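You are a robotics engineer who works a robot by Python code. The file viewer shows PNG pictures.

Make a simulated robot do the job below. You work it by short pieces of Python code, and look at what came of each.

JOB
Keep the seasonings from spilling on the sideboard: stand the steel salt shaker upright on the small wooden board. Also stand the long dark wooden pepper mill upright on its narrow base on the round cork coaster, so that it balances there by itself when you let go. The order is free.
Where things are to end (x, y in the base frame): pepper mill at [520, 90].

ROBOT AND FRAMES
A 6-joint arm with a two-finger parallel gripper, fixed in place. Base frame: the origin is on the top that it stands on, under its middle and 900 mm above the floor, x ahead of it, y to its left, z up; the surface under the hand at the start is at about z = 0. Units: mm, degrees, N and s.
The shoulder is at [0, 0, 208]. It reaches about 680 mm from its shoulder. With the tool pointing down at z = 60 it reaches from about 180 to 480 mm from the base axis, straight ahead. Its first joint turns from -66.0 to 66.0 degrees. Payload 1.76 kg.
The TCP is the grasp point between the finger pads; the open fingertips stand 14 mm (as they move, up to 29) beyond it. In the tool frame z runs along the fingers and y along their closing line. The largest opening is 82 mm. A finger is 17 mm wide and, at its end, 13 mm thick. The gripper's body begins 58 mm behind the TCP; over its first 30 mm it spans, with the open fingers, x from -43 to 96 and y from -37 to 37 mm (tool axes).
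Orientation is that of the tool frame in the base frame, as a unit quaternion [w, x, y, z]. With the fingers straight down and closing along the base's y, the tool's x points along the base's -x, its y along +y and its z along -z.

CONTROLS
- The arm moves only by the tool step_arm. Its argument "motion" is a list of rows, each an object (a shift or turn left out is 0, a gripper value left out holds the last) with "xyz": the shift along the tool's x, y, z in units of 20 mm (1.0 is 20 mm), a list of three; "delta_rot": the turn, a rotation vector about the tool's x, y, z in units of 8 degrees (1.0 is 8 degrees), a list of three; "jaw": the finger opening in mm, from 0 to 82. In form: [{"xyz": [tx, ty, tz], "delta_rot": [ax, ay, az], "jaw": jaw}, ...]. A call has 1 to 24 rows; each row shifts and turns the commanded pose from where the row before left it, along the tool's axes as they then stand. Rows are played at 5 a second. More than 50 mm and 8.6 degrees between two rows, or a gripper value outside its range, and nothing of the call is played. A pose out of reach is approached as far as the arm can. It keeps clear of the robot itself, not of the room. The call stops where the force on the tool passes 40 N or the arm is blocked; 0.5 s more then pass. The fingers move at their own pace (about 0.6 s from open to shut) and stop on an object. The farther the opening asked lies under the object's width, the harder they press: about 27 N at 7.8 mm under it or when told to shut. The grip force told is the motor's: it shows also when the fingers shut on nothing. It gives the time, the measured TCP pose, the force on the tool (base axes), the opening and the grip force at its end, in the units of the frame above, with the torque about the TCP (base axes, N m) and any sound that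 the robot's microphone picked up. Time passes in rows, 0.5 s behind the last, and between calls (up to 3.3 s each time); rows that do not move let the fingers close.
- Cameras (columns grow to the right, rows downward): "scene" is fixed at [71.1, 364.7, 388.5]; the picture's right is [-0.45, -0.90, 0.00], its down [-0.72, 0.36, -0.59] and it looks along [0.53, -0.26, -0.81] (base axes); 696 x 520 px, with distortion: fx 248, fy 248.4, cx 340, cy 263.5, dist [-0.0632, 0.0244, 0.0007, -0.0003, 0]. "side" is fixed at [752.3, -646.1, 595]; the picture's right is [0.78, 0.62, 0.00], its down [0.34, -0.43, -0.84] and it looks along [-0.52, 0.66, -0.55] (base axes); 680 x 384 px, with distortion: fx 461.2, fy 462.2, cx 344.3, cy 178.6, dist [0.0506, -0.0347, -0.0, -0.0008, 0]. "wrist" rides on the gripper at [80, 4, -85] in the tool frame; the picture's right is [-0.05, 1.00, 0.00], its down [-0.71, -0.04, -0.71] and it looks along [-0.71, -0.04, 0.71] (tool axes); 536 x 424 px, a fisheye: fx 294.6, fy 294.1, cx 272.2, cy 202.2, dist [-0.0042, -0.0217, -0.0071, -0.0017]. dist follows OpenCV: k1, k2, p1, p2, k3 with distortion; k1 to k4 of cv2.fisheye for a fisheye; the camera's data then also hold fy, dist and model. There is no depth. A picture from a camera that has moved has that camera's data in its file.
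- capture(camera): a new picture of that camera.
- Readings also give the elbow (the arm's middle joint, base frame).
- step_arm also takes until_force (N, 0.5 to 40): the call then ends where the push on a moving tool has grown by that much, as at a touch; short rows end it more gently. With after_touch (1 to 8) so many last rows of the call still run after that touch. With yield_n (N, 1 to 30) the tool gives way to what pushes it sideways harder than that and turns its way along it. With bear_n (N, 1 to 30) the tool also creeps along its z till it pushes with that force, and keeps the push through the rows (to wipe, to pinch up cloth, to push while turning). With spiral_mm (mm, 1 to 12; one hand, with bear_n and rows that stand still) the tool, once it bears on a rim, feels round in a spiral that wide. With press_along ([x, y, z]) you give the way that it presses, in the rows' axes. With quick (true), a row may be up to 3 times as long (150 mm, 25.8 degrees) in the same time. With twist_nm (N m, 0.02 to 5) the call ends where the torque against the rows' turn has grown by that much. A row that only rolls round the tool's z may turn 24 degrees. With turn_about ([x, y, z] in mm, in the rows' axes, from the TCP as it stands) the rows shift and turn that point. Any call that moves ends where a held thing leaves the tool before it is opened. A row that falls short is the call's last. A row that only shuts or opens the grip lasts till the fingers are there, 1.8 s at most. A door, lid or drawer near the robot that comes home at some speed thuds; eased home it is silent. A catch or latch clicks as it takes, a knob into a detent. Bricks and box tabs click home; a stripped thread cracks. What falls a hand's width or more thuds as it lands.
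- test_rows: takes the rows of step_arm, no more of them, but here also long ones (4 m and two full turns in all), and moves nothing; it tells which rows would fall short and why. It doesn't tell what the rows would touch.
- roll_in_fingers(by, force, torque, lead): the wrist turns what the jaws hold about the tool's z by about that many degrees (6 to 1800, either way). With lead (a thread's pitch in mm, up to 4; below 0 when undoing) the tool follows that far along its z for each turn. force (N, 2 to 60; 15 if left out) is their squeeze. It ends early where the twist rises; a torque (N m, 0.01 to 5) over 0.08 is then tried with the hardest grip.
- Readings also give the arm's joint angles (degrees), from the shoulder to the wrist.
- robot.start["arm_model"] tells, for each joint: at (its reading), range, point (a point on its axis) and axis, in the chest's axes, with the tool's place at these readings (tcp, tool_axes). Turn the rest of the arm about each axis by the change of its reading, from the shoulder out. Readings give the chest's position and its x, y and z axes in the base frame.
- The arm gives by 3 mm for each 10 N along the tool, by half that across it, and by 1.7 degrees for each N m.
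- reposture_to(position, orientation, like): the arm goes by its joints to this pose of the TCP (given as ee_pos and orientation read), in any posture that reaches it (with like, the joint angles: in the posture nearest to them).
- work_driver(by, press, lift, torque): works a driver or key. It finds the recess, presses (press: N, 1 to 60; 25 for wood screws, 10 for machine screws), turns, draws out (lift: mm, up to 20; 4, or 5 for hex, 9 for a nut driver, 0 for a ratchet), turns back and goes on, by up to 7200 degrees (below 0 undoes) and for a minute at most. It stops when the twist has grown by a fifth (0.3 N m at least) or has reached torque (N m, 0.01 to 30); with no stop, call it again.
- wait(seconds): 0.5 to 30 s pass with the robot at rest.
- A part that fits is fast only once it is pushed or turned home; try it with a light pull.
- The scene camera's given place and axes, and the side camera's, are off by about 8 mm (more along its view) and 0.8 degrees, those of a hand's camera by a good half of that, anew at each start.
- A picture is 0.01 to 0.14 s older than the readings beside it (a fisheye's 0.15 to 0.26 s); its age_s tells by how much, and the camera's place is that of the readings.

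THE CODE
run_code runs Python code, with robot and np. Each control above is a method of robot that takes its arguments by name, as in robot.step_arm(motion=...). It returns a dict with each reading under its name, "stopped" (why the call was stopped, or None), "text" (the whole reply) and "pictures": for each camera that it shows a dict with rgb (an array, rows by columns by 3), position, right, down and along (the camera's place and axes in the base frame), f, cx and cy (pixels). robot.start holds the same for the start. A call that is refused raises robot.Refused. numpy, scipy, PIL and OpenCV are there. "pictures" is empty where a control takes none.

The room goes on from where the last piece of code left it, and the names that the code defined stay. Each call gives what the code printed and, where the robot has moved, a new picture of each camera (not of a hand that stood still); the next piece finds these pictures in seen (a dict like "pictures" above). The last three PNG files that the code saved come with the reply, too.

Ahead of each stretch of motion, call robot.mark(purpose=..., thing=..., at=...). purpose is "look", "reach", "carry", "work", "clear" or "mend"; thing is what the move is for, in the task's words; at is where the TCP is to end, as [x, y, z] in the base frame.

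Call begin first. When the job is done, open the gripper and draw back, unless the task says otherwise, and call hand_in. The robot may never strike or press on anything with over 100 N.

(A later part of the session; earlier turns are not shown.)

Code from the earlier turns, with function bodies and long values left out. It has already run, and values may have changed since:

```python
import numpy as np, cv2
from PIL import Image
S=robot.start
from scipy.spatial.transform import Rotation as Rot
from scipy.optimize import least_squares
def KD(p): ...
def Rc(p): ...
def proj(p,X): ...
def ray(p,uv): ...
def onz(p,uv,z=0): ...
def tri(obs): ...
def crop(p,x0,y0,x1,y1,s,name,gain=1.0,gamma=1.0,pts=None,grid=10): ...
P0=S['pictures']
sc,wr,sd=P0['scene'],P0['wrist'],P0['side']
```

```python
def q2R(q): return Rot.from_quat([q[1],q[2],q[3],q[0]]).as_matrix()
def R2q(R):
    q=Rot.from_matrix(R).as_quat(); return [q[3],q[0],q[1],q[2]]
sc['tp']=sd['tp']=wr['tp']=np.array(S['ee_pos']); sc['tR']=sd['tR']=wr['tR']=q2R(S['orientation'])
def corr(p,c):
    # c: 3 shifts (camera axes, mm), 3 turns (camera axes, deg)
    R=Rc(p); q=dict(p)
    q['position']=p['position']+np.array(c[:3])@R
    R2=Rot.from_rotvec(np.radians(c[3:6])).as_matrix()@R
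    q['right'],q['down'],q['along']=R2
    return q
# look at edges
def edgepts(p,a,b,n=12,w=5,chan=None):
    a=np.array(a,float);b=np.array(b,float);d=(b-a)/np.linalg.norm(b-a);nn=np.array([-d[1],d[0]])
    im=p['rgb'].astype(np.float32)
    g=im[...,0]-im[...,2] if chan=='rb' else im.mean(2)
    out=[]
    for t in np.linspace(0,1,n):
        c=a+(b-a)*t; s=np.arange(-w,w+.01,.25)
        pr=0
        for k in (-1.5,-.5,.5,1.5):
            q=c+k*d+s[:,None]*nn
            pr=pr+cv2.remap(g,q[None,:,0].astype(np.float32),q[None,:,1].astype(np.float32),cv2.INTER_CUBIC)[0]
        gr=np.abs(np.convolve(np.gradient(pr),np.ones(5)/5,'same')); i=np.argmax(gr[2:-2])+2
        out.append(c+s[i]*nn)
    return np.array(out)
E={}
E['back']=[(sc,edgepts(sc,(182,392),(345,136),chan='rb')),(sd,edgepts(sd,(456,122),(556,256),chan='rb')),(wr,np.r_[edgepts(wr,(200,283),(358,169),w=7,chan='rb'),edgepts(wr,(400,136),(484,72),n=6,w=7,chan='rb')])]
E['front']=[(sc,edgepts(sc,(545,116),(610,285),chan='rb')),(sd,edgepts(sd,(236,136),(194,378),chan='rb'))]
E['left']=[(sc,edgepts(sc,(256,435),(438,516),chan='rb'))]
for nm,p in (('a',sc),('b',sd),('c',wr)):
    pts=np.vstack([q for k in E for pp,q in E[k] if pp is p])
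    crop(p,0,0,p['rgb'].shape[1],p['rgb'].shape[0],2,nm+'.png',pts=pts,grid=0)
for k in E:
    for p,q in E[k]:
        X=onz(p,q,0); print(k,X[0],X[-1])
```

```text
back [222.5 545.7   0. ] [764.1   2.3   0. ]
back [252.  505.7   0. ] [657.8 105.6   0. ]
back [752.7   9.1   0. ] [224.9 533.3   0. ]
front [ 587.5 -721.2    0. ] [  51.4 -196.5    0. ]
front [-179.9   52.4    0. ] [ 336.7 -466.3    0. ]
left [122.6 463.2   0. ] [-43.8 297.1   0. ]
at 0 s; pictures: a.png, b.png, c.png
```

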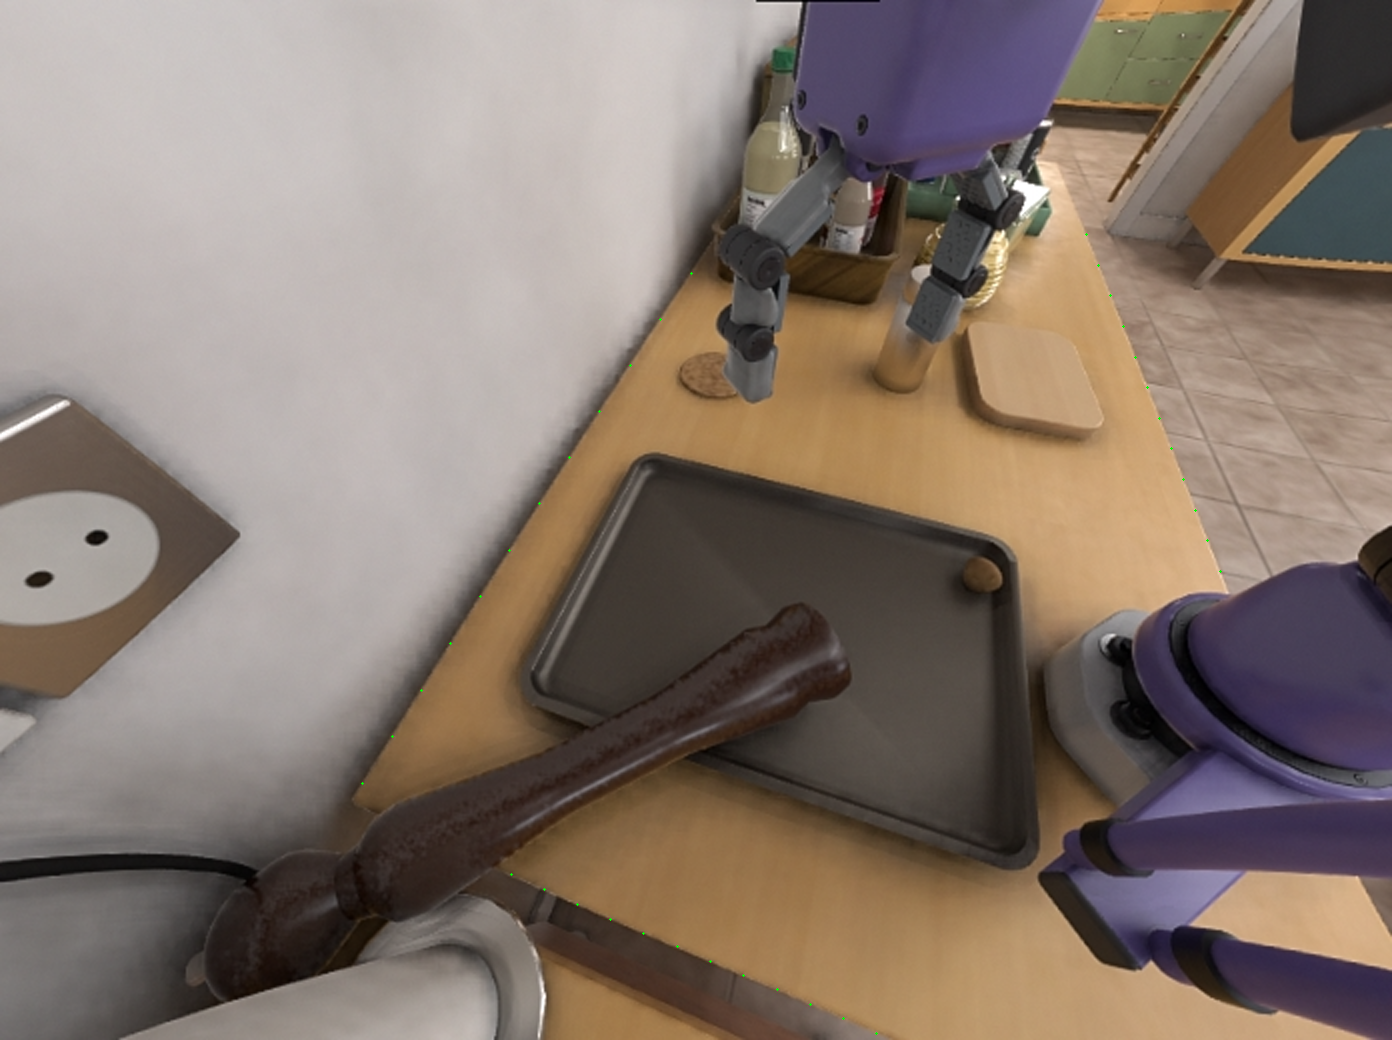

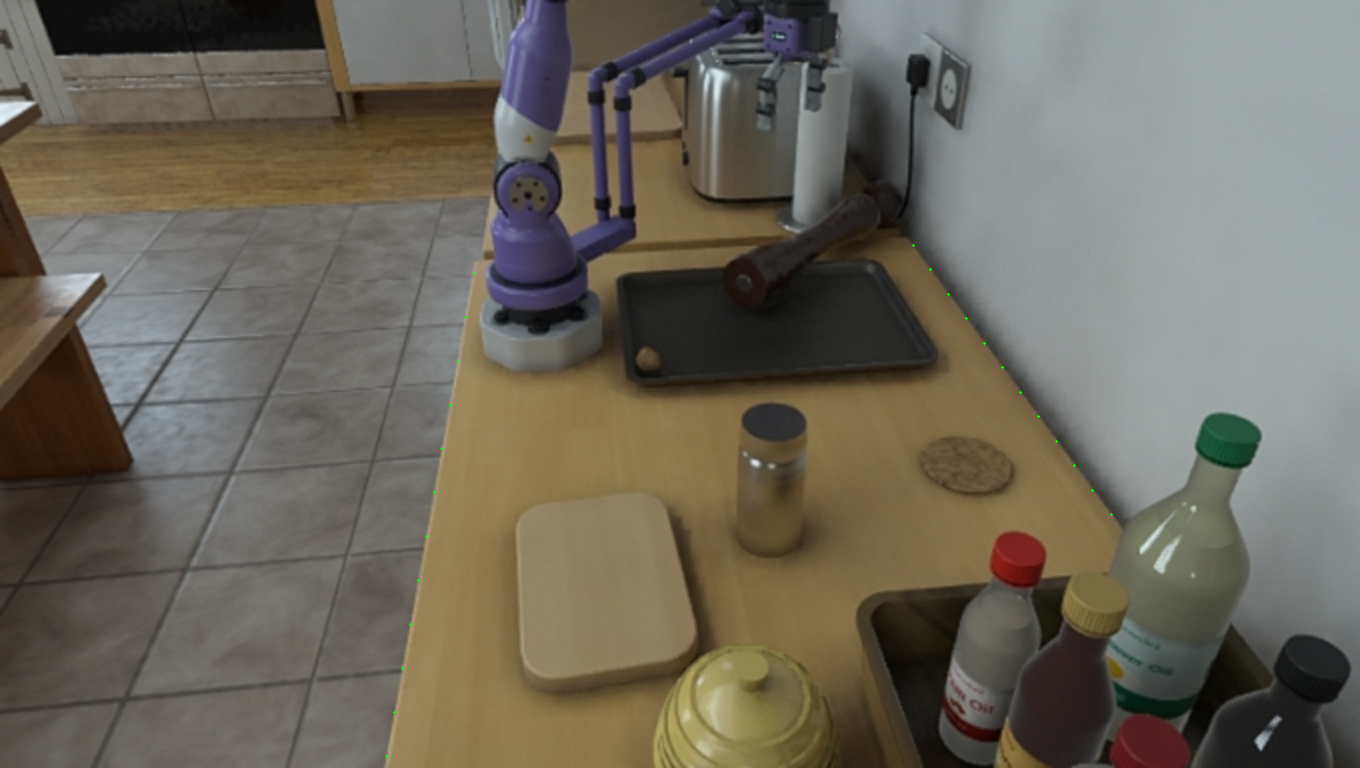

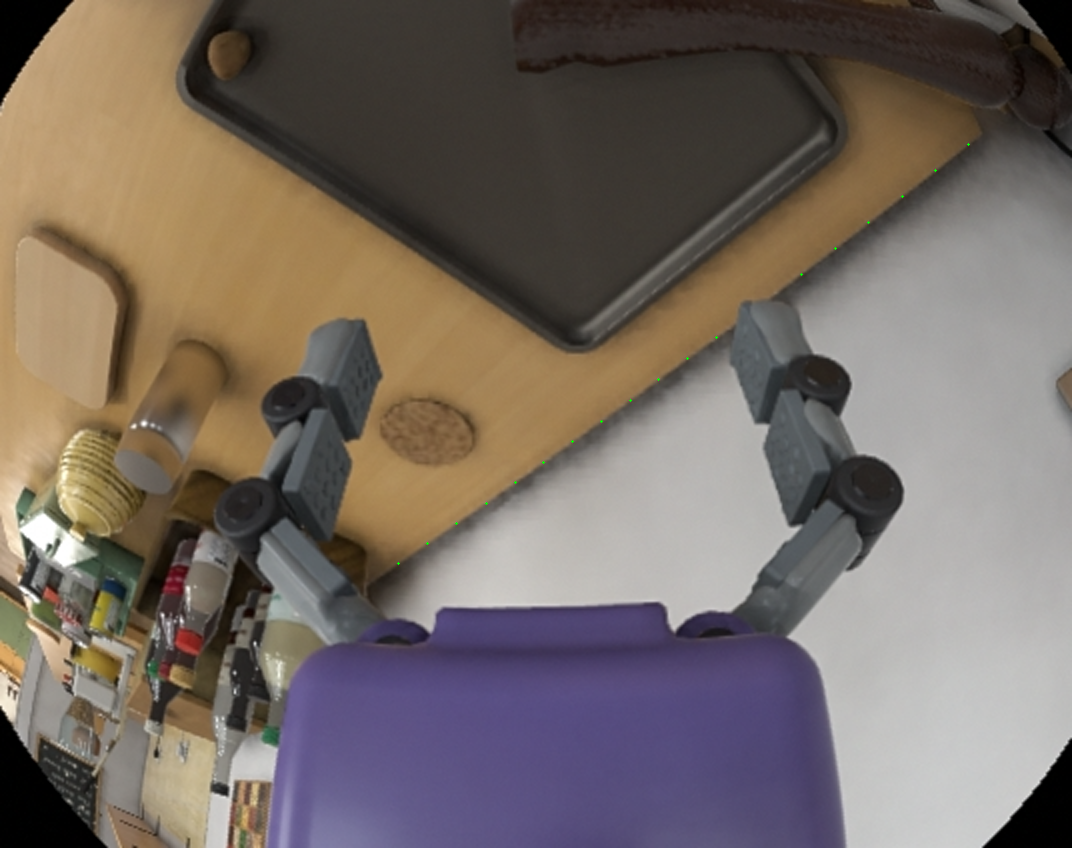

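```python
for p,n in ((sc,'scene'),(sd,'side'),(wr,'wrist')): p['name']=n
# world points: name:(obs list, z prior or None)
WP={
'coaster':([(sc,(355.3,186.4)),(sd,(483,232)),(wr,(213.3,215.2))],(4,1.5)),
'nut':([(sc,(490.5,287)),(sd,(324,179.5)),(wr,(114.5,27))],(14,3)),
'shtop':([(sd,(386.5,210.5)),(wr,(70.7,235.3)),(sc,(466,137.5))],None),
'corner':([(sc,(175.5,400)),(sd,(452.5,118.5)),(wr,(490,66))],(0,.3)),
'head':([(sc,(137,463)),(sd,(440.5,100)),(wr,(519,43))],None),
'green':([(sc,(392,26)),(sd,(615.5,214)),(wr,(135,371))],None),
}
SIG={'head':2.5,'green':2,'nut':1}
# tool points (x,y,z) param idx, symmetric
def toolpts(t):
    return {'uL':(t[0],t[1],t[2]),'uR':(t[0],-t[1],t[2]),'lL':(t[0],t[3],t[4]),'lR':(t[0],-t[3],t[4]),
            'tRn':(t[5],-t[6],t[7]),'tRf':(-t[5],-t[6],t[7]),'tLn':(t[5],t[6],t[7]),'tLf':(-t[5],t[6],t[7]),'tLo':(0,t[6]+7,t[7]),'tRo':(0,-t[6]-7,t[7])}
TO=[('uL',sc,(384.3,133),.7),('uL',wr,(435.5,241.5),.7),('lL',sc,(380,171.5),.7),('lL',wr,(410.5,186.5),.7),
    ('uR',sc,(505.5,104),.7),('uR',wr,(121,251),.7),('lR',sc,(487.5,140.5),.7),('lR',wr,(143.7,197),.7),
    ('tRf',sc,(453,161.5),1),('tRn',sc,(466.5,170.5),1),('tRf',wr,(190,187),1),('tRn',wr,(181,159.5),1),('tLn',wr,(370.5,150.5),1),('tLf',wr,(364.5,180),1.5),
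    ('tRo',sd,(381.5,63.5),1),('tLo',sd,(406,54),1)]
def unpack(x):
    C={'scene':x[0:6],'side':x[6:12],'wrist':x[12:18]}
    return C,x[18:26],x[26:30],x[30],x[31:].reshape(-1,3)
def res(x):
    C,t,L,s,W=unpack(x); r=[]
    r+=list(C['scene']/[4,4,7,.5,.5,.5]);r+=list(C['side']/[4,4,7,.5,.5,.5]);r+=list(C['wrist']/[2.5,2.5,4,.3,.3,.3])
    cache={}
    def cp(p):
        if id(p) not in cache: cache[id(p)]=corr(p,C[p['name']])
        return cache[id(p)]
    for (k,(obs,zp)),X in zip(WP.items(),W):
        for p,uv in obs: r+=list((proj(cp(p),X)[0]-uv)/SIG.get(k,.6))
        if zp: r.append((X[2]-zp[0])/zp[1])
        if k=='coaster': r+=list((X[:2]-[520,90])/3.5)
    T=toolpts(t)
    for k,p,uv,sg in TO: r+=list((proj(cp(p),p['tp']+p['tR']@np.array(T[k]))[0]-uv)/sg)
    r+=[(t[5]-8.3)/.5,(t[6]-40.8)/.7,(t[7]-14)/1.]
    a=np.radians(L[0]); n1=np.array([np.cos(a),np.sin(a),0]); n2=np.array([-np.sin(a),np.cos(a),0])
    for k,n,d in (('back',n1,L[1]),('front',n1,L[2]),('left',n2,L[3])):
        for p,q in E[k]:
            X=onz(cp(p),q,0); X=X-np.outer(X@n-d,n); r+=list(np.sign((onz(cp(p),q,0)@n-d))*np.linalg.norm(proj(cp(p),X)-q,axis=1)/1.5)
    r+=list((proj(cp(sd),np.array([0.3,.5,207.6])+s*np.array([.7402,-.6724,0]))[0]-(263.5,97))/.6)
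    return np.array(r)
x0=np.r_[np.zeros(18),[11,52,-28,49,-7,8.5,41,14],[45,540,-95,240],45,np.concatenate([tri(o)[0] for o,_ in WP.values()])]
sol=least_squares(res,x0,loss='soft_l1')
C,t,L,s,W=unpack(sol.x)
np.set_printoptions(precision=2,suppress=True)
print(C,t,L,s); print(dict(zip(WP,W))); print(np.round(sol.fun,1))
print(np.sqrt(np.diag(np.linalg.inv(sol.jac.T@sol.jac))))
```

```text
{'scene': array([ 1.45,  0.86,  9.63, -0.37, -0.19, -0.01]), 'side': array([-0.84,  1.76, -4.2 , -0.51,  0.2 ,  0.01]), 'wrist': array([-1.93,  1.43, -1.55,  0.32,  0.13, -0.05])} [  9.65  51.15 -37.23  50.46 -11.45   8.31  41.05  13.31] [ 45.16 538.96 -97.97 231.78] 46.09950375433474
{'coaster': array([517.24,  93.97,   1.88]), 'nut': array([153.45,  27.62,  14.71]), 'shtop': array([ 416.01, -111.59,  127.63]), 'corner': array([216.53, 543.83,  -0.03]), 'head': array([156.68, 573.25,  30.77]), 'green': array([ 728.28, -104.46,  261.9 ])}
[ 0.4  0.2  1.4 -0.7 -0.4 -0.  -0.2  0.4 -0.6 -1.   0.4  0.  -0.8  0.6
 -0.4  1.1  0.4 -0.2  1.6  0.3  0.  -0.1  0.2  2.6 -1.4 -0.8  1.1 -0.7
 -0.2  0.6  0.3 -0.8 -0.8  0.2  0.5  0.   0.3  0.4  2.2  0.8  0.5  0.2
  0.2 -0.7  0.2  0.4 -0.1  0.4  0.3  0.1  0.2  0.4  0.5  0.  -0.7 -0.2
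  0.3  0.6 -0.1  0.  -0.2 -0.  -0.4 -0.3  0.1 -0.4  0.2  0.2  0.7 -0.
  0.8  0.6 -0.1 -0.  -0.1 -0.8 -1.1 -0.9 -0.3 -0.1 -0.4  0.1 -0.8  0.1
  0.2  0.3 -0.2  0.9  0.7 -0.1 -0.7  0.   0.4 -0.7 -0.1 -0.  -0.  -0.2
 -0.1 -0.1 -0.3 -0.4 -0.4 -0.3 -0.4 -0.4  0.2  0.1  0.   0.1  0.2  0.1
  0.2  0.   0.1 -0.   0.   0.3  0.3  0.4  0.3  0.2  0.2  0.1 -0.   0.1
  0.1  0.1 -0.   0.1  0.1  0.1 -0.1 -0.1 -0.1 -0.1 -0.2  0.  -0.1 -0.1
  0.1  0.  -0.  -0.1  0.2 -0.1  0.   0.  -0.   0.  -0.1 -0.  -0.1 -0.
 -0.1  0.1  0.   0.   0.2  0.2 -0.5 -0.3 -0.3  0.  -0.1 -0.2  0.   0.1
  0.   0.3  0.3  0.4 -1.3  0. ]
[1.32 1.23 2.28 0.18 0.21 0.15 2.98 3.46 4.91 0.17 0.16 0.27 0.5  0.92
 1.56 0.2  0.22 0.11 0.9  0.68 1.36 0.67 1.39 0.28 0.49 1.1  0.19 1.92
 2.36 2.38 6.92 2.16 1.88 1.76 1.85 2.05 2.05 2.04 2.33 1.54 1.61 2.51
 0.3  3.16 6.28 7.99 3.5  4.6  3.12]
at 0 s; pictures: none, as the robot has not moved
```

```python
SC,SD,WR=corr(sc,C['scene']),corr(sd,C['side']),corr(wr,C['wrist'])
def c2p(pts,x0,y0,s): return np.array(pts,float)/s+[x0,y0]-.5
up=c2p([(1275,87),(1248,100),(1215,132),(1178,140),(1100,197),(1000,265),(900,317),(800,367),(700,408),(600,443),(500,477),(450,500)],80,280,4)
lo=c2p([(1345,276),(1295,284),(1268,312),(1200,335),(1100,375),(1000,421),(900,474),(800,528),(700,594),(600,662),(520,707),(480,722)],80,280,4)
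hu=c2p([(350,587),(300,579),(250,588),(210,612)],80,280,4); hl=c2p([(370,755),(325,812)],80,280,4)
su=c2p([(270,520),(360,482),(420,466),(500,440),(600,388),(700,305),(760,257)],340,70,9)
sl=c2p([(385,730),(420,680),(480,648),(560,570),(660,490),(760,440),(860,400)],340,70,9)
wl=c2p([(100,177),(150,181),(240,153),(315,166),(450,146),(560,133),(680,126),(800,133),(900,147),(1000,172),(1100,206),(1200,250),(1270,268)],240,0,5)
wu=c2p([(950,7),(1050,17),(1150,32),(1230,52)],240,0,5)
def raydist(p,uv,A,u):
    d=np.atleast_2d(ray(p,uv)); n=np.cross(d,u); n/=np.linalg.norm(n,axis=1,keepdims=True)
    dist=n@(p['position']-A)
    m=np.cross(n,d); s=((p['position']-A)@m.T)/(m@u)
    return s,dist
def axis(x):
    A=np.array([x[0],210,x[1]]);B=np.array([x[2],580,x[3]]);u=(B-A)/np.linalg.norm(B-A);return A,u
kn=np.array([-5,10,22,35,70,110,150,190,230,270,300,320,345,365,385])
SIL=[(SC,up),(SC,lo),(SC,hu),(SC,hl),(SD,su),(SD,sl),(WR,wl),(WR,wu)]
def rs(x):
    A,u=axis(x);r=[]
    for p,q in SIL:
        s,d=raydist(p,q,A,u); r+=list((np.abs(d)-np.interp(s,kn,x[4:]))/(1.5 if p is SD else .7))
    r+=list(np.diff(x[4:],2)*.05)
    return np.array(r)
so=least_squares(rs,np.r_[158,30,156,30,np.ones(len(kn))*24],loss='soft_l1')
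A,u=axis(so.x);print(so.x,A,u)
for p,q in SIL:
    s,d=raydist(p,q,A,u);print(p['name'],[(round(a),round(abs(b),1)) for a,b in zip(s,d)])
print('base ctr',raydist(SD,(371.5,141),A,u),'knob',raydist(SC,[(92.5,486),(102,480)],A,u), 'wr base',raydist(WR,[(256,10),(258,33)],A,u))
```

```text
[157.61  41.47 156.46  36.48  33.95  35.07  28.33  33.15  28.49  22.41
  20.56  19.77  23.84  29.96  28.87  17.34  32.69  31.25  29.81] [157.61 210.    41.47] [-0.    1.   -0.01]
scene [(-4, np.float64(34.1)), (8, np.float64(34.2)), (25, np.float64(29.3)), (39, np.float64(32.5)), (73, np.float64(26.9)), (115, np.float64(21.4)), (151, np.float64(20.7)), (186, np.float64(20.4)), (219, np.float64(22.6)), (249, np.float64(26.3)), (279, np.float64(30.1)), (294, np.float64(30.3))]
scene [(9, np.float64(34.7)), (26, np.float64(29.0)), (39, np.float64(32.6)), (64, np.float64(28.5)), (100, np.float64(24.4)), (135, np.float64(22.3)), (170, np.float64(22.2)), (203, np.float64(22.5)), (235, np.float64(25.8)), (266, np.float64(29.3)), (289, np.float64(29.7)), (300, np.float64(28.2))]
scene [(325, np.float64(20.5)), (337, np.float64(28.7)), (349, np.float64(32.6)), (360, np.float64(31.6))]
scene [(328, np.float64(22.1)), (340, np.float64(29.1))]
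side [(17, np.float64(34.0)), (59, np.float64(30.4)), (87, np.float64(25.5)), (125, np.float64(20.1)), (180, np.float64(18.1)), (246, np.float64(24.5)), (288, np.float64(28.0))]
side [(13, np.float64(34.3)), (37, np.float64(27.8)), (67, np.float64(29.5)), (117, np.float64(22.9)), (179, np.float64(18.8)), (237, np.float64(22.6)), (294, np.float64(29.3))]
wrist [(-2, np.float64(34.0)), (8, np.float64(35.6)), (27, np.float64(30.4)), (42, np.float64(33.7)), (71, np.float64(29.1)), (95, np.float64(25.2)), (122, np.float64(21.5)), (151, np.float64(20.0)), (177, np.float64(19.7)), (205, np.float64(21.3)), (235, np.float64(24.4)), (270, np.float64(29.3)), (297, np.float64(28.5))]
wrist [(189, np.float64(18.3)), (218, np.float64(22.5)), (249, np.float64(27.2)), (277, np.float64(30.2))]
base ctr (array([-1.67]), array([-1.24])) knob (array([400.86, 392.77]), array([1.07, 1.7 ])) wr base (array([-4.28, -3.9 ]), array([ 5.96, 31.83]))
at 0 s; pictures: none, as the robot has not moved
```

```python
np.set_printoptions(precision=1,suppress=True)
crop(sc,250,215,535,445,5,'a.png',gamma=0.7)
# arm model
AM=S['arm_model']; CH=np.array(S['chest position'])
def fk(q,pts=False):
    R=np.eye(3);t=np.zeros(3);P=[]
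    for i in range(7):
        p=np.array(AM['point'][i]);a=np.array(AM['axis'][i])
        P.append(R@p+t+CH)
        if np.linalg.norm(a)<.1: continue
        Ri=Rot.from_rotvec(a/np.linalg.norm(a)*np.radians(q[i]-AM['at'][i])).as_matrix()
        t=R@(p-Ri@p)+t;R=R@Ri
    X=R@np.array(AM['tcp'])+t+CH; Rt=R@np.array(AM['tool_axes']).T
    return (X,Rt,np.array(P)) if pts else (X,Rt)
IDX=[0,1,3,4,5,6]
def ik(X,R,q0=None):
    q0=np.array(AM['at'] if q0 is None else q0,float)
    def f(v):
        q=np.zeros(7);q[IDX]=v;x,r=fk(q)
        return np.r_[x-X,200*Rot.from_matrix(r@R.T).as_rotvec()]
    s=least_squares(f,q0[IDX]);q=np.zeros(7);q[IDX]=s.x
    return q,np.linalg.norm(s.fun)
def Rxz(x,z):
    z=np.array(z,float);z/=np.linalg.norm(z);x=np.array(x,float);x=x-z*(x@z);x/=np.linalg.norm(x)
    return np.array([x,np.cross(z,x),z]).T
for y in (370,392,410):
  for lean in (0,4,6,8,10,14):
    a=np.radians(lean); z=np.array([-np.sin(a),0,-np.cos(a)])
    R=Rxz([0,-1,0],z); X=np.array([157,y,39])-14*z
    print(y,lean,*ik(X,R))
print('scene cam in side',proj(SD,SC['position']))
print('roll',onz(SD,(409,109),8),onz(SD,(395.5,107),8), 'roll top',tri([(SD,(413,33)),(SD,(413,33.01))])[0] if 0 else '')
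```

```text
370 0 [-67.   43.4   0.   78.5  -0.   58.2 -23. ] 5.400856657888886e-14
370 4 [-64.2  45.    0.   75.8  -7.4  60.8 -19.4] 3.239511057134711e-13
370 6 [-62.8  46.    0.   74.2 -11.5  62.1 -17.2] 1.589245210035808e-12
370 8 [-61.3  47.2   0.   72.4 -15.8  63.4 -14.7] 5.9432397112175735e-12
370 10 [-59.9  48.5   0.   70.5 -20.6  64.7 -11.7] 9.845822968686876e-11
370 14 [-57.   51.9   0.   65.5 -31.7  67.2  -4.1] 1.6575205051513758e-13
392 0 [-68.2  48.6   0.   69.1  -0.   62.3 -21.8] 2.785935223087834e-12
392 4 [-65.3  50.4   0.   66.1  -8.6  65.  -16.9] 2.4030516078490183e-13
392 6 [-63.9  51.5   0.   64.2 -13.5  66.3 -13.8] 3.3969914530039897e-13
392 8 [-62.4  52.9   0.   62.  -19.   67.7 -10.2] 2.5271403381247797e-12
392 10 [-60.9  54.6   0.   59.3 -25.2  69.1  -5.7] 1.1720812313009573e-11
392 14 [-57.6  60.1   0.   50.5 -42.9  72.5   8.3] 2.5740449960271085e-11
410 0 [-69.   53.5   0.   60.2  -0.   66.3 -20.9] 3.904701575797778e-11
410 4 [-66.1  55.5   0.   56.6 -10.4  69.2 -14.3] 1.1667390565764884e-13
410 6 [-64.5  57.    0.   54.1 -16.6  70.7  -9.8] 1.923796023366415e-12
410 8 [-62.9  59.    0.   50.9 -24.2  72.4  -4.2] 2.4497676557788386e-10
410 10 [-61.   62.1   0.   45.6 -34.7  74.5   4.4] 7.483822016154428e-12
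410 14 [-58.1  66.6   0.   38.3 -53.   75.4  19.7] 6.096013338898899
scene cam in side [[385.1 -14.5]]
roll [ 87.7 503.8   8. ] [ 46.7 490.7   8. ] roll top
at 0 s; pictures: a.png
```

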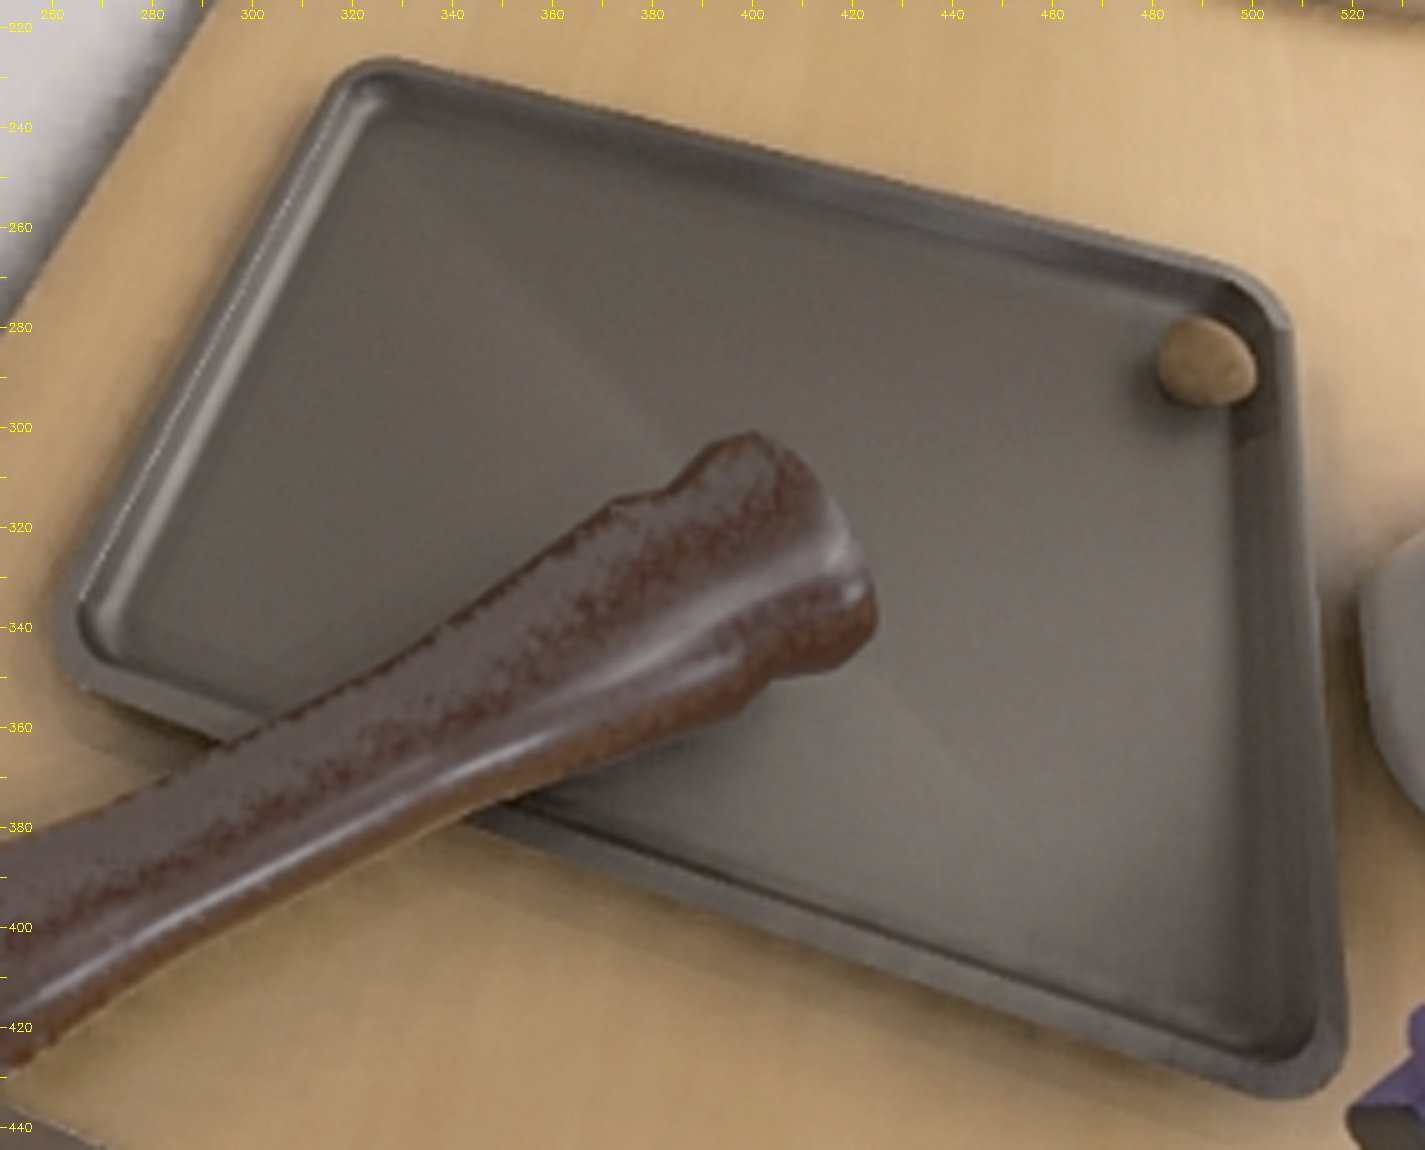

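```python
a=c2p([(90,690),(210,741),(480,828),(800,940),(1230,1091)],250,215,5)
b=c2p([(480,834),(790,803),(1190,777)],230,0,6)
a2=c2p([(430,63),(800,159),(1220,262)],250,215,5)
b2=c2p([(600,1148),(1000,1120),(1380,1096)],230,0,6)
w2=c2p([(130,190),(450,395),(760,604)],60,0,3.5)
for z in (10,14,18,22,26):
    print(z,'left edge x-y: scene',[round(v[1]-v[0]) for v in onz(SC,a,z)],'side',[round(v[1]-v[0]) for v in onz(SD,b[1:],z)],
      '| right edge scene',[round(v[1]-v[0]) for v in onz(SC,a2,z)],'side',[round(v[1]-v[0]) for v in onz(SD,b2,z)],'wr',[round(v[1]-v[0]) for v in onz(WR,w2,z)])
print(onz(SC,a,18)); print(onz(SD,b,18))
# finger base pivot
X,e=tri([(SC,(437,82.5)),(WR,(359.5,319))]);print('pivot',sc['tR'].T@(X-sc['tp']),e)
for nm,o in (('mid pad low near',[(SC,(481.5,139.5)),(WR,(162,204))]),('mid pad top near',[(SC,(494,114)),(WR,(147.5,245))]),('dist pad top near',[(SC,(478,149.5)),(WR,(167,192.5))])):
    X,e=tri(o);print(nm,sc['tR'].T@(X-sc['tp']),e)
# board
bp=c2p([(150,362),(380,332),(465,380),(540,670),(470,750),(190,796),(105,730),(90,420)],240,180,5)
for z in (14,18,22): print(z,onz(SD,bp,z).mean(0),onz(SC,c2p([(1020,307),(1240,338),(1305,385),(1388,590),(1340,627),(1100,587),(1025,525),(982,340)],320,110,6),z).mean(0))
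print(onz(SD,bp,18))
print('shaker',onz(SD,[(370.3,210),(402.6,211)],127.6),onz(SD,[(367.7,266),(400.3,268),(384,277.7)],0),onz(SC,[(436,187),(460,188.5),(450,195.5)],0))
print('coaster',onz(SD,[(459.5,229),(506.3,235),(483,217.5),(484,246)],3),onz(WR,[(189.3,212.5),(236.3,218),(211,198.5),(216,231.5)],3))
```

```text
10 left edge x-y: scene [187, 190, 186, 187, 188] side [205, 211] | right edge scene [-202, -198, -200] side [-183, -180, -181] wr [-196, -196, -195]
14 left edge x-y: scene [188, 191, 187, 188, 189] side [194, 200] | right edge scene [-197, -193, -194] side [-191, -189, -189] wr [-193, -193, -192]
18 left edge x-y: scene [189, 192, 188, 189, 190] side [183, 189] | right edge scene [-191, -187, -189] side [-199, -197, -197] wr [-190, -189, -188]
22 left edge x-y: scene [190, 193, 189, 190, 191] side [172, 178] | right edge scene [-186, -182, -184] side [-208, -205, -206] wr [-186, -186, -185]
26 left edge x-y: scene [192, 194, 190, 191, 192] side [161, 167] | right edge scene [-181, -177, -179] side [-216, -214, -214] wr [-183, -183, -182]
[[217.1 406.5  18. ]
 [188.3 380.1  18. ]
 [134.  322.3  18. ]
 [ 71.7 260.3  18. ]
 [ -5.3 184.6  18. ]]
[[ -8.6 154.1  18. ]
 [ 82.  264.9  18. ]
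 [212.  401.2  18. ]]
pivot [ 10.4  21.  -59.7] [array([ 0., -1.]), array([-0.1, -1.7])]
mid pad low near [  8.9 -42.1 -14.1] [array([-0.3, -0.7]), array([-0.3, -1.6])]
mid pad top near [  9.5 -42.2 -33.2] [array([-0.2, -1.3]), array([-0.3, -2.6])]
dist pad top near [  9.  -42.3  -6.8] [array([-0.8, -1.7]), array([-0.8, -3.6])]
14 [ 339.5 -255.6   14. ] [ 339.8 -260.9   14. ]
18 [ 342.4 -258.4   18. ] [ 336.9 -254.1   18. ]
22 [ 345.2 -261.1   22. ] [ 334.  -247.3   22. ]
[[ 238.2 -228.1   18. ]
 [ 294.1 -162.4   18. ]
 [ 336.4 -162.9   18. ]
 [ 441.9 -252.    18. ]
 [ 444.3 -289.7   18. ]
 [ 389.1 -354.9   18. ]
 [ 350.8 -353.9   18. ]
 [ 243.9 -263.    18. ]]
shaker [[ 393.2 -127.9  127.6]
 [ 437.7  -96.   127.6]] [[ 392.6 -129.1    0. ]
 [ 442.5  -96.     0. ]
 [ 433.1 -135.     0. ]] [[ 431.1  -88.1    0. ]
 [ 400.1 -140.2    0. ]
 [ 389.7  -97.4    0. ]]
coaster [[476.7  71.6   3. ]
 [557.7 112.4   3. ]
 [497.5 137.2   3. ]
 [537.3  53.6   3. ]] [[502.4  50.7   3. ]
 [521.4 136.7   3. ]
 [468.8  99.5   3. ]
 [559.2  90.6   3. ]]
at 0 s; pictures: none, as the robot has not moved
```

```python
X,e=tri([(SD,(472,44)),(SC,(48.5,269))]);print('socket hole',X,X[0]+X[1],e)
X,e=tri([(SD,(475,45.5)),(SC,(48.5,269))]);print('socket hole',X,X[0]+X[1],e)
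X,e=tri([(SD,(479.5,64)),(SC,(119.5,267.5))]);print('socket corner',X,X[0]+X[1],e)
def onplane(p,uv,n,d):
    r=ray(p,uv);n=np.array(n,float);return p['position']+r*(d-p['position']@n)/(r@n)
for uv in ((456,46),(455.5,70),(454.5,90),(450,107)):
    best=min((np.abs(tri([(SD,uv),(SC,w)])[1]).sum(),w) for w in [(x,np.interp(x,[0,80,110,127],[431,430,434,440])) for x in range(0,130,3)])
    print('cable',uv,best,tri([(SD,uv),(SC,best[1])])[0])
for d in (760,780,800): print('plug',d,onplane(SD,(458,35),(1,1,0),d))
# roll: silhouettes
for p,uv in ((SD,(396.2,100)),(SD,(399.5,50)),(SD,(420.5,95)),(SD,(424.5,45)),(SC,(120,499)),(SC,(180,481))):
    r=ray(p,uv);print(p['name'],p['position'],r/np.linalg.norm(r[:2]))
def rr(x):
    out=[]
    for p,uv in ((SD,(396.2,100)),(SD,(399.5,50)),(SD,(420.5,95)),(SD,(424.5,45)),(SC,(120,499)),(SC,(180,481)),(SC,(80,511))):
        out.append(abs(raydist(p,uv,np.array([x[0],x[1],0]),np.array([0,0,1.]))[1][0])-x[2])
    return out
s_=least_squares(rr,[75,520,36]);print('roll',s_.x,s_.fun)
```

```text
socket hole [258.7 505.8 237.6] 764.5296587453599 [array([ 0.1, -0.1]), array([0.5, 0.2])]
socket hole [265.1 510.9 233.2] 776.0249582519227 [array([-0.1,  0.1]), array([-0.4, -0.2])]
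socket corner [291.5 492.7 192.5] 784.2935147244984 [array([-0.6,  0.7]), array([-2.4, -1.4])]
cable (456, 46) (np.float64(35.9), (0, np.float64(431.0))) [183.3 556.4 198.4]
cable (455.5, 70) (np.float64(0.7999999999999999), (51, np.float64(430.3625))) [190.3 575.1 133.5]
cable (454.5, 90) (np.float64(0.0), (102, np.float64(432.93333333333334))) [192.3 583.1  70.4]
cable (450, 107) (np.float64(7.300000000000001), (129, np.float64(440.0))) [186.6 588.9  14.5]
plug 760 [182.9 577.1 232.3]
plug 780 [165.5 614.5 221.2]
plug 800 [148.  652.  210.1]
side [ 754.4 -650.1  595.8] [-0.5  0.9 -0.4]
side [ 754.4 -650.1  595.8] [-0.5  0.9 -0.3]
side [ 754.4 -650.1  595.8] [-0.5  0.9 -0.4]
side [ 754.4 -650.1  595.8] [-0.5  0.9 -0.3]
scene [ 74.9 361.2 380.2] [ 0.3  1.  -1.5]
scene [ 74.9 361.2 380.2] [ 0.3  1.  -2. ]
roll [ 77.2 510.9  35.7] [ 0.1 -0.1  1.1 -1.1 -0.3  0.2  0.1]
at 0 s; pictures: none, as the robot has not moved
```

```python
from scipy.spatial.transform import Slerp
def pose(r): return np.array(r['ee_pos'],float),q2R(r['orientation'])
def rows_from(X0,R0,poses,jaws=None):
    rows=[]
    for i,(X,R) in enumerate(poses):
        d=R0.T@(X-X0); w=np.degrees(Rot.from_matrix(R0.T@R).as_rotvec())
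        row={'xyz':[float(v) for v in d/20],'delta_rot':[float(v) for v in w/8]}
        if jaws is not None and jaws[i] is not None: row['jaw']=float(jaws[i])
        rows.append(row);X0,R0=X,R
    return rows
def ease(n,a=0.25,b=None):
    b=a if b is None else b
    t=np.linspace(0,1,1001); v=np.minimum(1,np.minimum(t/max(a,1e-6),(1-t)/max(b,1e-6))); s=np.cumsum(v); s/=s[-1]
    return np.interp(np.arange(1,n+1)/n,t,s)
def bez(P,s):
    P=[np.array(p,float) for p in P]
    while len(P)>1: P=[a*(1-s)+b*s for a,b in zip(P[:-1],P[1:])]
    return P[0]
def slerp(R0,R1,s): return R0@Rot.from_rotvec(s*Rot.from_matrix(R0.T@R1).as_rotvec()).as_matrix()
def stats(rows): print('n',len(rows),'max mm',round(max(20*np.linalg.norm(r['xyz']) for r in rows),1),'max deg',round(max(8*np.linalg.norm(r['delta_rot']) for r in rows),2))
def show(r):
    print({k:r[k] for k in r if k not in('pictures','text','chest position','chest axes')})
def tag(r,pics=None):
    out={}
    for n,p in (pics or r['pictures']).items():
        p=dict(p);p['name']=n;p['tp'],p['tR']=pose(r);out[n]=p
    return out
lean=np.radians(7)
um=np.array([-0.003,1,-0.016]);um/=np.linalg.norm(um)
zt=np.array([-np.sin(lean),0,-np.cos(lean)]);zt-=um*(zt@um);zt/=np.linalg.norm(zt)
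Rg=Rxz(-um,zt); Mg=np.array([157,392,38.]); Xg=Mg-14*zt
Xp=Xg-60*zt
X0,R0=pose(S)
ss=ease(15,0.2,0.25)
poses=[(bez([X0,[200,330,240],Xp-45*zt,Xp],s),slerp(R0,Rg,s)) for s in ss]
rows=rows_from(X0,R0,poses,[68]*len(poses));stats(rows)
q=None
for X,R in poses+[(Xg,Rg)]:
    q,e=ik(X,R,q);P=fk(q,True)[2];print(X,q,round(e,1),'cam dist',np.round(np.linalg.norm(P[3:]-SC['position'],axis=1)))
print(robot.test_rows(motion=rows+rows_from(Xp,Rg,[(Xp+30*zt,Rg),(Xg,Rg)]))['text'])
```

```text
n 15 max mm 27.0 max deg 7.77
[202.4 226.8 272.7] [-48.7   7.6   0.   80.2   3.   92.2  44.4] 0.0 cam dist [326. 212. 205. 187.]
[201.8 240.4 267.8] [-52.   10.4   0.   77.8  14.1  91.8  32.7] 0.0 cam dist [314. 194. 195. 178.]
[200.3 261.8 258.6] [-57.   16.2   0.   72.3  33.9  91.8  11.4] 0.0 cam dist [291. 163. 179. 163.]
[197.7 285.6 246. ] [-60.7  23.2   0.   65.3  48.   92.3  -6.7] 0.0 cam dist [264. 133. 162. 148.]
[194.5 307.2 232.1] [-63.1  29.6   0.   58.9  55.6  92.8 -19.6] 0.0 cam dist [241. 109. 147. 137.]
[190.7 326.6 217.2] [-65.   35.5   0.   53.1  60.1  93.4 -30. ] 0.0 cam dist [221.  91. 135. 131.]
[186.7 343.7 201.6] [-66.4  40.9   0.   47.7  62.7  94.  -38.9] 0.0 cam dist [206.  78. 126. 130.]
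[182.5 358.3 185.6] [-67.6  46.    0.   42.7  64.2  94.6 -47. ] 0.0 cam dist [194.  71. 122. 133.]
[178.3 370.6 169.7] [-68.6  50.7   0.   38.2  65.1  95.2 -54.6] 0.0 cam dist [186.  71. 121. 139.]
[174.4 380.2 154.1] [-69.4  55.    0.   34.2  65.6  95.7 -62.1] 0.0 cam dist [181.  76. 124. 147.]
[171.  387.3 139.2] [-70.   58.8   0.   30.7  66.1  96.2 -69.7] 0.0 cam dist [180.  84. 128. 157.]
[168.4 391.4 126.3] [-70.4  61.8   0.   28.1  66.9  96.5 -77.3] 0.0 cam dist [180.  93. 134. 166.]
[166.9 392.9 117.8] [-70.6  63.7   0.   26.6  67.8  96.7 -83.2] 0.0 cam dist [181.  99. 139. 172.]
[166.2 393.2 113. ] [-70.7  64.7   0.   26.   68.6  96.7 -87. ] 0.0 cam dist [182. 103. 141. 176.]
[166.  393.2 111.4] [-70.7  65.    0.   25.8  68.9  96.7 -88.3] 0.0 cam dist [182. 104. 142. 177.]
[158.7 392.2  51.9] [ -72.    78.4    0.    14.4   87.6   96.4 -105.8] 0.0 cam dist [206. 155. 176. 223.]
would fall short: row 6, 7, 8, 9, 10, 11, 13, 16, 17 (row 6: joint 1 at its end (1 is at the shoulder); short by 19.0 mm and 6.0 degrees; another posture of the arm reaches the last pose)
at 0 s; pictures: scene, wrist, side
```

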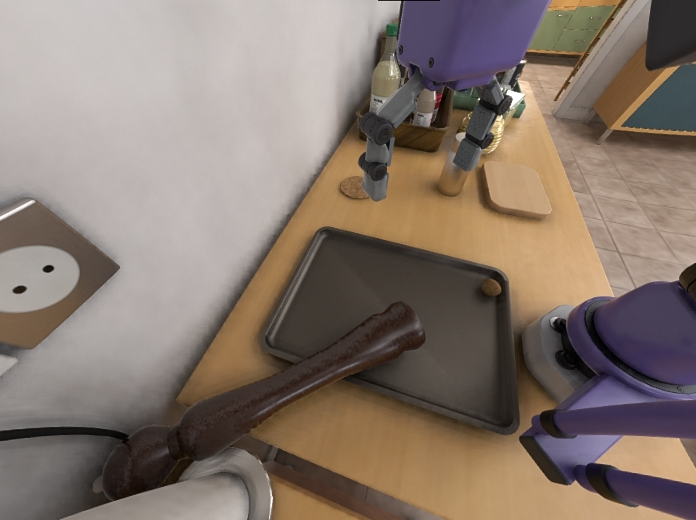

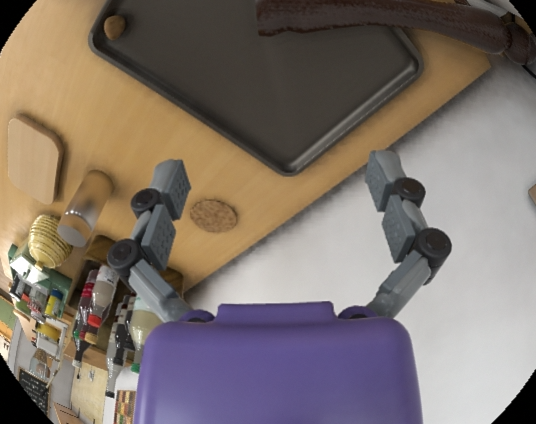

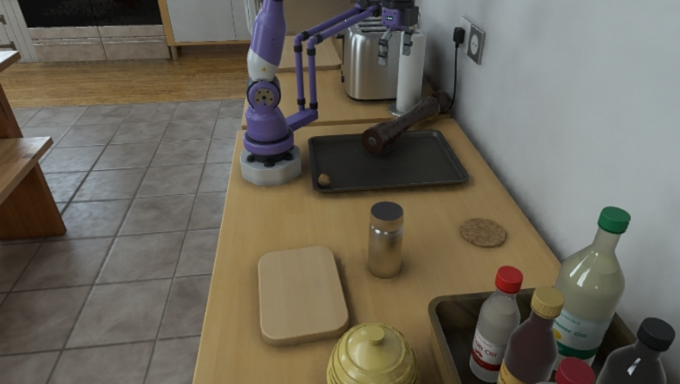

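```python
qg,e=ik(Xg,Rg,[-63,52,0,63,-16,67,-12]);print(qg,e)
q=qg
for h in (20,30,40,50,60):
    q,e=ik(Xg-h*zt,Rg,q);print(h,q,round(e,2))
Xp=Xg-40*zt
qp,e=ik(Xp,Rg,qg)
q0=np.array(AM['at'])
ss=ease(15,0.2,0.25)
poses=[]
for s in ss:
    q=q0+(qp-q0)*s
    q[4]=q0[4]+(qp[4]-q0[4])*max(0,(s-.35)/.65)**1.5
    q[6]+= -(q[4]-(q0[4]+(qp[4]-q0[4])*s))
    q[5]-=6*np.sin(np.pi*s)
    X,R,P=fk(q,True)
    poses.append((X,R));print(X,R[:,2]*100,q,'cam dist',np.round(np.linalg.norm(P[3:]-SC['position'],axis=1)))
poses[-1]=(Xp,Rg)
rows=rows_from(X0,R0,poses,[68]*len(poses));stats(rows)
print(robot.test_rows(motion=rows+rows_from(Xp,Rg,[(Xp+20*zt,Rg),(Xg,Rg)]))['text'])
```

```text
[-63.3  53.2   0.   61.5 -16.1  68.5 -11.9] 1.4730133712332223e-11
20 [-62.7  51.9   0.   59.1 -19.1  72.1  -9.3] 0.0
30 [-62.4  51.5   0.   57.5 -21.3  74.   -7.4] 0.0
40 [-61.9  51.3   0.   55.6 -24.4  76.   -4.7] 0.0
50 [-61.3  51.6   0.   52.9 -29.1  78.2  -0.5] 0.0
60 [-60.   53.6   0.   47.2 -40.9  81.4  10.3] 0.0
[204.1 225.8 272.1] [   0.2    0.3 -100. ] [-47.9   7.4   0.   80.5   0.5  91.8  46.1] cam dist [327. 215. 206. 189.]
[208.5 235.7 266.5] [   1.1    1.2 -100. ] [-48.6   9.4   0.   79.4   0.5  90.3  42.8] cam dist [320. 208. 200. 184.]
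[215.2 252.  256.8] [  2.3   2.6 -99.9] [-49.6  12.6   0.   77.6   0.5  87.8  37.3] cam dist [309. 197. 191. 178.]
[221.8 271.1 244.3] [  3.5   4.2 -99.9] [-50.8  16.4   0.   75.4   0.5  85.   30.7] cam dist [295. 185. 181. 171.]
[226.8 289.5 230.8] [  4.4   5.4 -99.8] [-52.   20.2   0.   73.3   0.5  82.5  24.1] cam dist [282. 172. 171. 167.]
[229.5 306.9 216.3] [  4.7   6.2 -99.7] [-53.2  24.1   0.   71.1   0.2  80.4  17.8] cam dist [269. 161. 163. 164.]
[228.5 324.2 200.9] [  4.2   6.8 -99.7] [-54.4  27.9   0.   68.9  -1.5  78.6  12.9] cam dist [256. 151. 155. 162.]
[224.3 340.4 184.5] [  2.9   7.  -99.7] [-55.7  31.7   0.   66.7  -4.   77.3   8.8] cam dist [243. 142. 148. 161.]
[217.  355.  167.3] [  0.8   6.5 -99.8] [-56.9  35.6   0.   64.6  -7.1  76.4   5.3] cam dist [232. 135. 143. 163.]
[207.1 367.7 149.4] [ -1.9   5.5 -99.8] [-58.1  39.4   0.   62.4 -10.7  75.9   2.2] cam dist [221. 131. 141. 166.]
[194.9 378.2 131. ] [ -5.    3.8 -99.8] [-59.3  43.2   0.   60.2 -14.7  75.7  -0.4] cam dist [211. 130. 141. 172.]
[182.  385.8 113.9] [ -8.1   1.7 -99.7] [-60.4  46.8   0.   58.2 -18.7  75.8  -2.5] cam dist [203. 132. 144. 180.]
[172.  390.1 101.5] [-10.4  -0.1 -99.5] [-61.2  49.3   0.   56.7 -21.8  75.9  -3.8] cam dist [198. 135. 148. 186.]
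[165.7 392.3  94. ] [-11.7  -1.2 -99.3] [-61.7  50.8   0.   55.9 -23.7  76.   -4.5] cam dist [196. 137. 151. 190.]
[163.6 392.9  91.6] [-12.2  -1.6 -99.2] [-61.9  51.3   0.   55.6 -24.4  76.   -4.7] cam dist [195. 138. 152. 191.]
n 15 max mm 24.4 max deg 7.91
every row is in reach
at 0 s; pictures: scene, wrist, side
```

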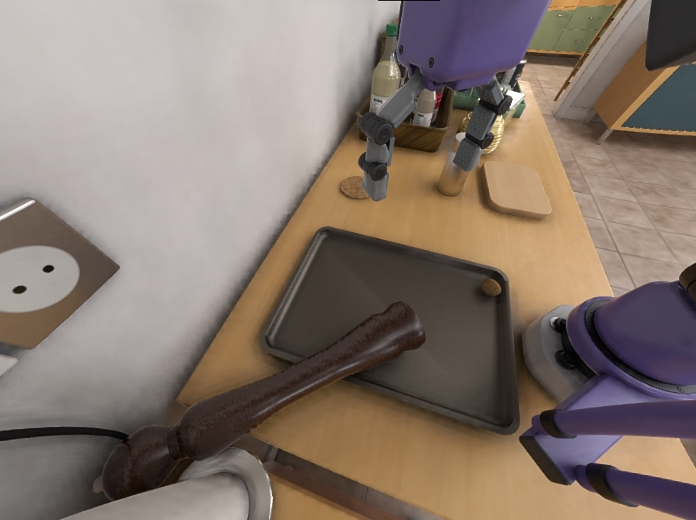

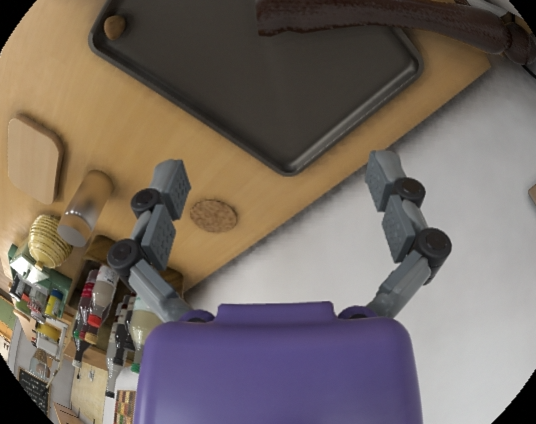

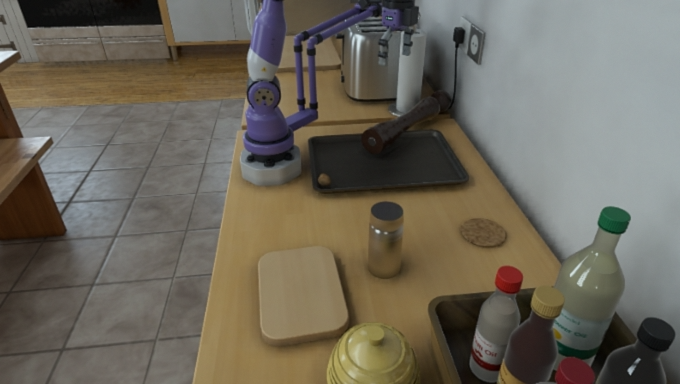

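```python
az=np.radians(10);Rf=Rxz([0,0,-1],[np.cos(az),np.sin(az),0]);Xf=np.array([519,92,190.])-14*Rf[:,2]
qf,e=ik(Xf,Rf,[-10,30,0,90,0,-40,0]);print(qf,e)
if e<1 and abs(qf[5])<100:
    robot.mark(purpose='reach',thing='pepper mill',at=[float(v) for v in Xg])
    r=robot.step_arm(motion=rows);show(r);r1=r;print(Xp,R2q(Rg))
```

```text
[-10.   35.7   0.  109.2  -0.  -55.   -0. ] 1.5254441011174395e-13
{'stopped': None, 'time': 3.4, 'ee_pos': [162.8, 392.6, 91.2], 'orientation': [0.048, 0.707, -0.705, -0.037], 'wrist_force': [0.0, -0.2, -0.5], 'wrist_torque': [-0.01, 0.0, -0.04], 'grip_width': 67.7, 'grasp_force': 0.2, 'joint angles': [-62.1, 51.4, 0.0, 55.8, -23.6, 75.7, -5.3], 'elbow': [91.4, 173.2, 331.7], "joints allow a turn about the tool's z of": [170.0, -170.0]}
[163.6 392.9  91.6] [np.float64(0.04887394521374243), np.float64(0.7064779818003792), np.float64(-0.7050513976089983), np.float64(-0.037452976385133285)]
at 3 s; pictures: scene, wrist, side
```

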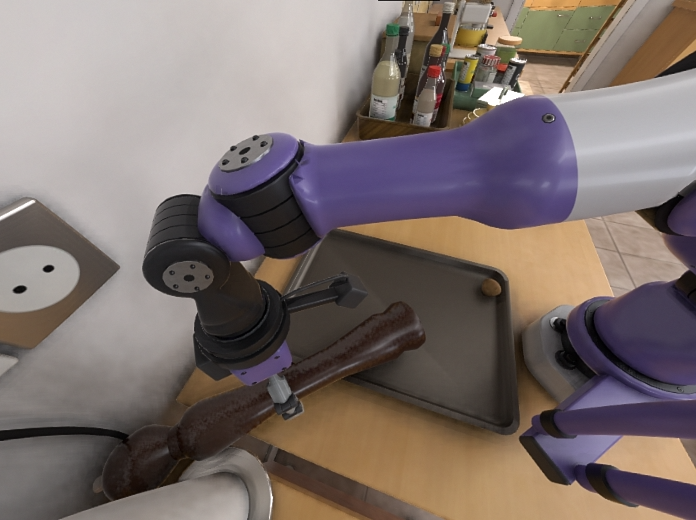

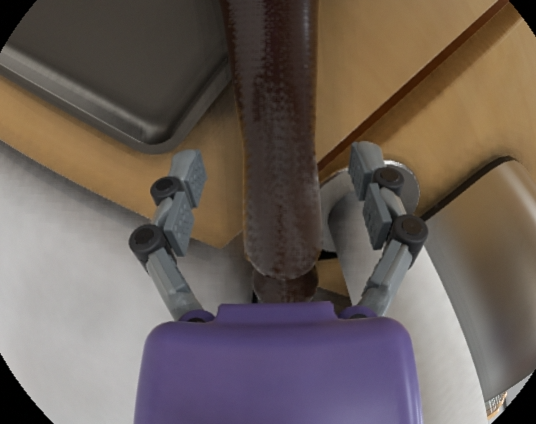

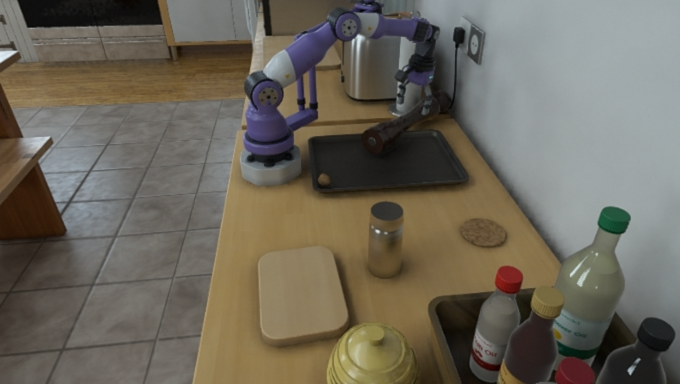

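```python
P1=tag(r1,seen); W1=corr(P1['wrist'],C['wrist'])
l1=np.r_[edgepts(W1,(221.5,4),(228,50),n=4,w=4,chan='rb'),edgepts(W1,(237,105),(243,150),n=4,w=4,chan='rb'),edgepts(W1,(244,165),(243,225),n=4,w=3,chan='rb')]
rr1=np.r_[edgepts(W1,(319,5),(315.5,140),n=9,w=4,chan='rb'),edgepts(W1,(319.5,195),(321,235),n=3,w=3)]
crop(W1,150,0,420,320,4,'a.png',gamma=.7,pts=np.r_[l1,rr1])
for q in (l1,rr1):
    s,d=raydist(W1,q,A,u);print([(round(a),float(round(abs(b),1))) for a,b in zip(s,d)])
SIL2=SIL+[(W1,l1),(W1,rr1)]
SIL_=SIL;SIL=SIL2
so=least_squares(rs,so.x,loss='soft_l1');A,u=axis(so.x);print(so.x,A,u*1000)
for q in (l1,rr1):
    s,d=raydist(W1,q,A,u);print([(round(a),float(round(abs(b),1))) for a,b in zip(s,d)])
M=A+u*182;X1,R1=pose(r1);print(M,'in tool',R1.T@(M-X1),R1.T@u*1000)
```

```text
[(116, 20.6), (124, 19.8), (131, 20.3), (139, 19.9), (169, 20.1), (178, 17.0), (187, 17.9), (197, 16.9), (208, 18.7), (223, 20.5), (240, 22.3), (259, 24.9)]
[(119, 21.7), (127, 21.6), (136, 21.3), (144, 21.2), (153, 21.4), (162, 20.0), (172, 20.2), (182, 19.9), (193, 20.8), (234, 24.9), (252, 27.2), (273, 28.0)]
[157.5  41.8 155.9  38.2  34.   35.   28.3  33.1  28.6  21.6  20.5  19.
  23.6  29.4  29.   17.9  32.7  31.1  29.4] [157.5 210.   41.8] [ -4.2 999.9  -9.9]
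[(116, 20.8), (124, 20.0), (131, 20.5), (139, 20.2), (168, 20.4), (177, 17.3), (187, 18.2), (197, 17.3), (207, 19.0), (222, 20.8), (239, 22.6), (258, 25.2)]
[(119, 21.3), (127, 21.1), (136, 20.8), (144, 20.7), (153, 20.8), (162, 19.4), (171, 19.6), (181, 19.3), (192, 20.2), (233, 24.2), (251, 26.4), (272, 27.2)]
[156.7 392.   40. ] in tool [-0.2 -0.1 51.5] [-1000.      1.1    -5.4]
at 3 s; pictures: a.png
```

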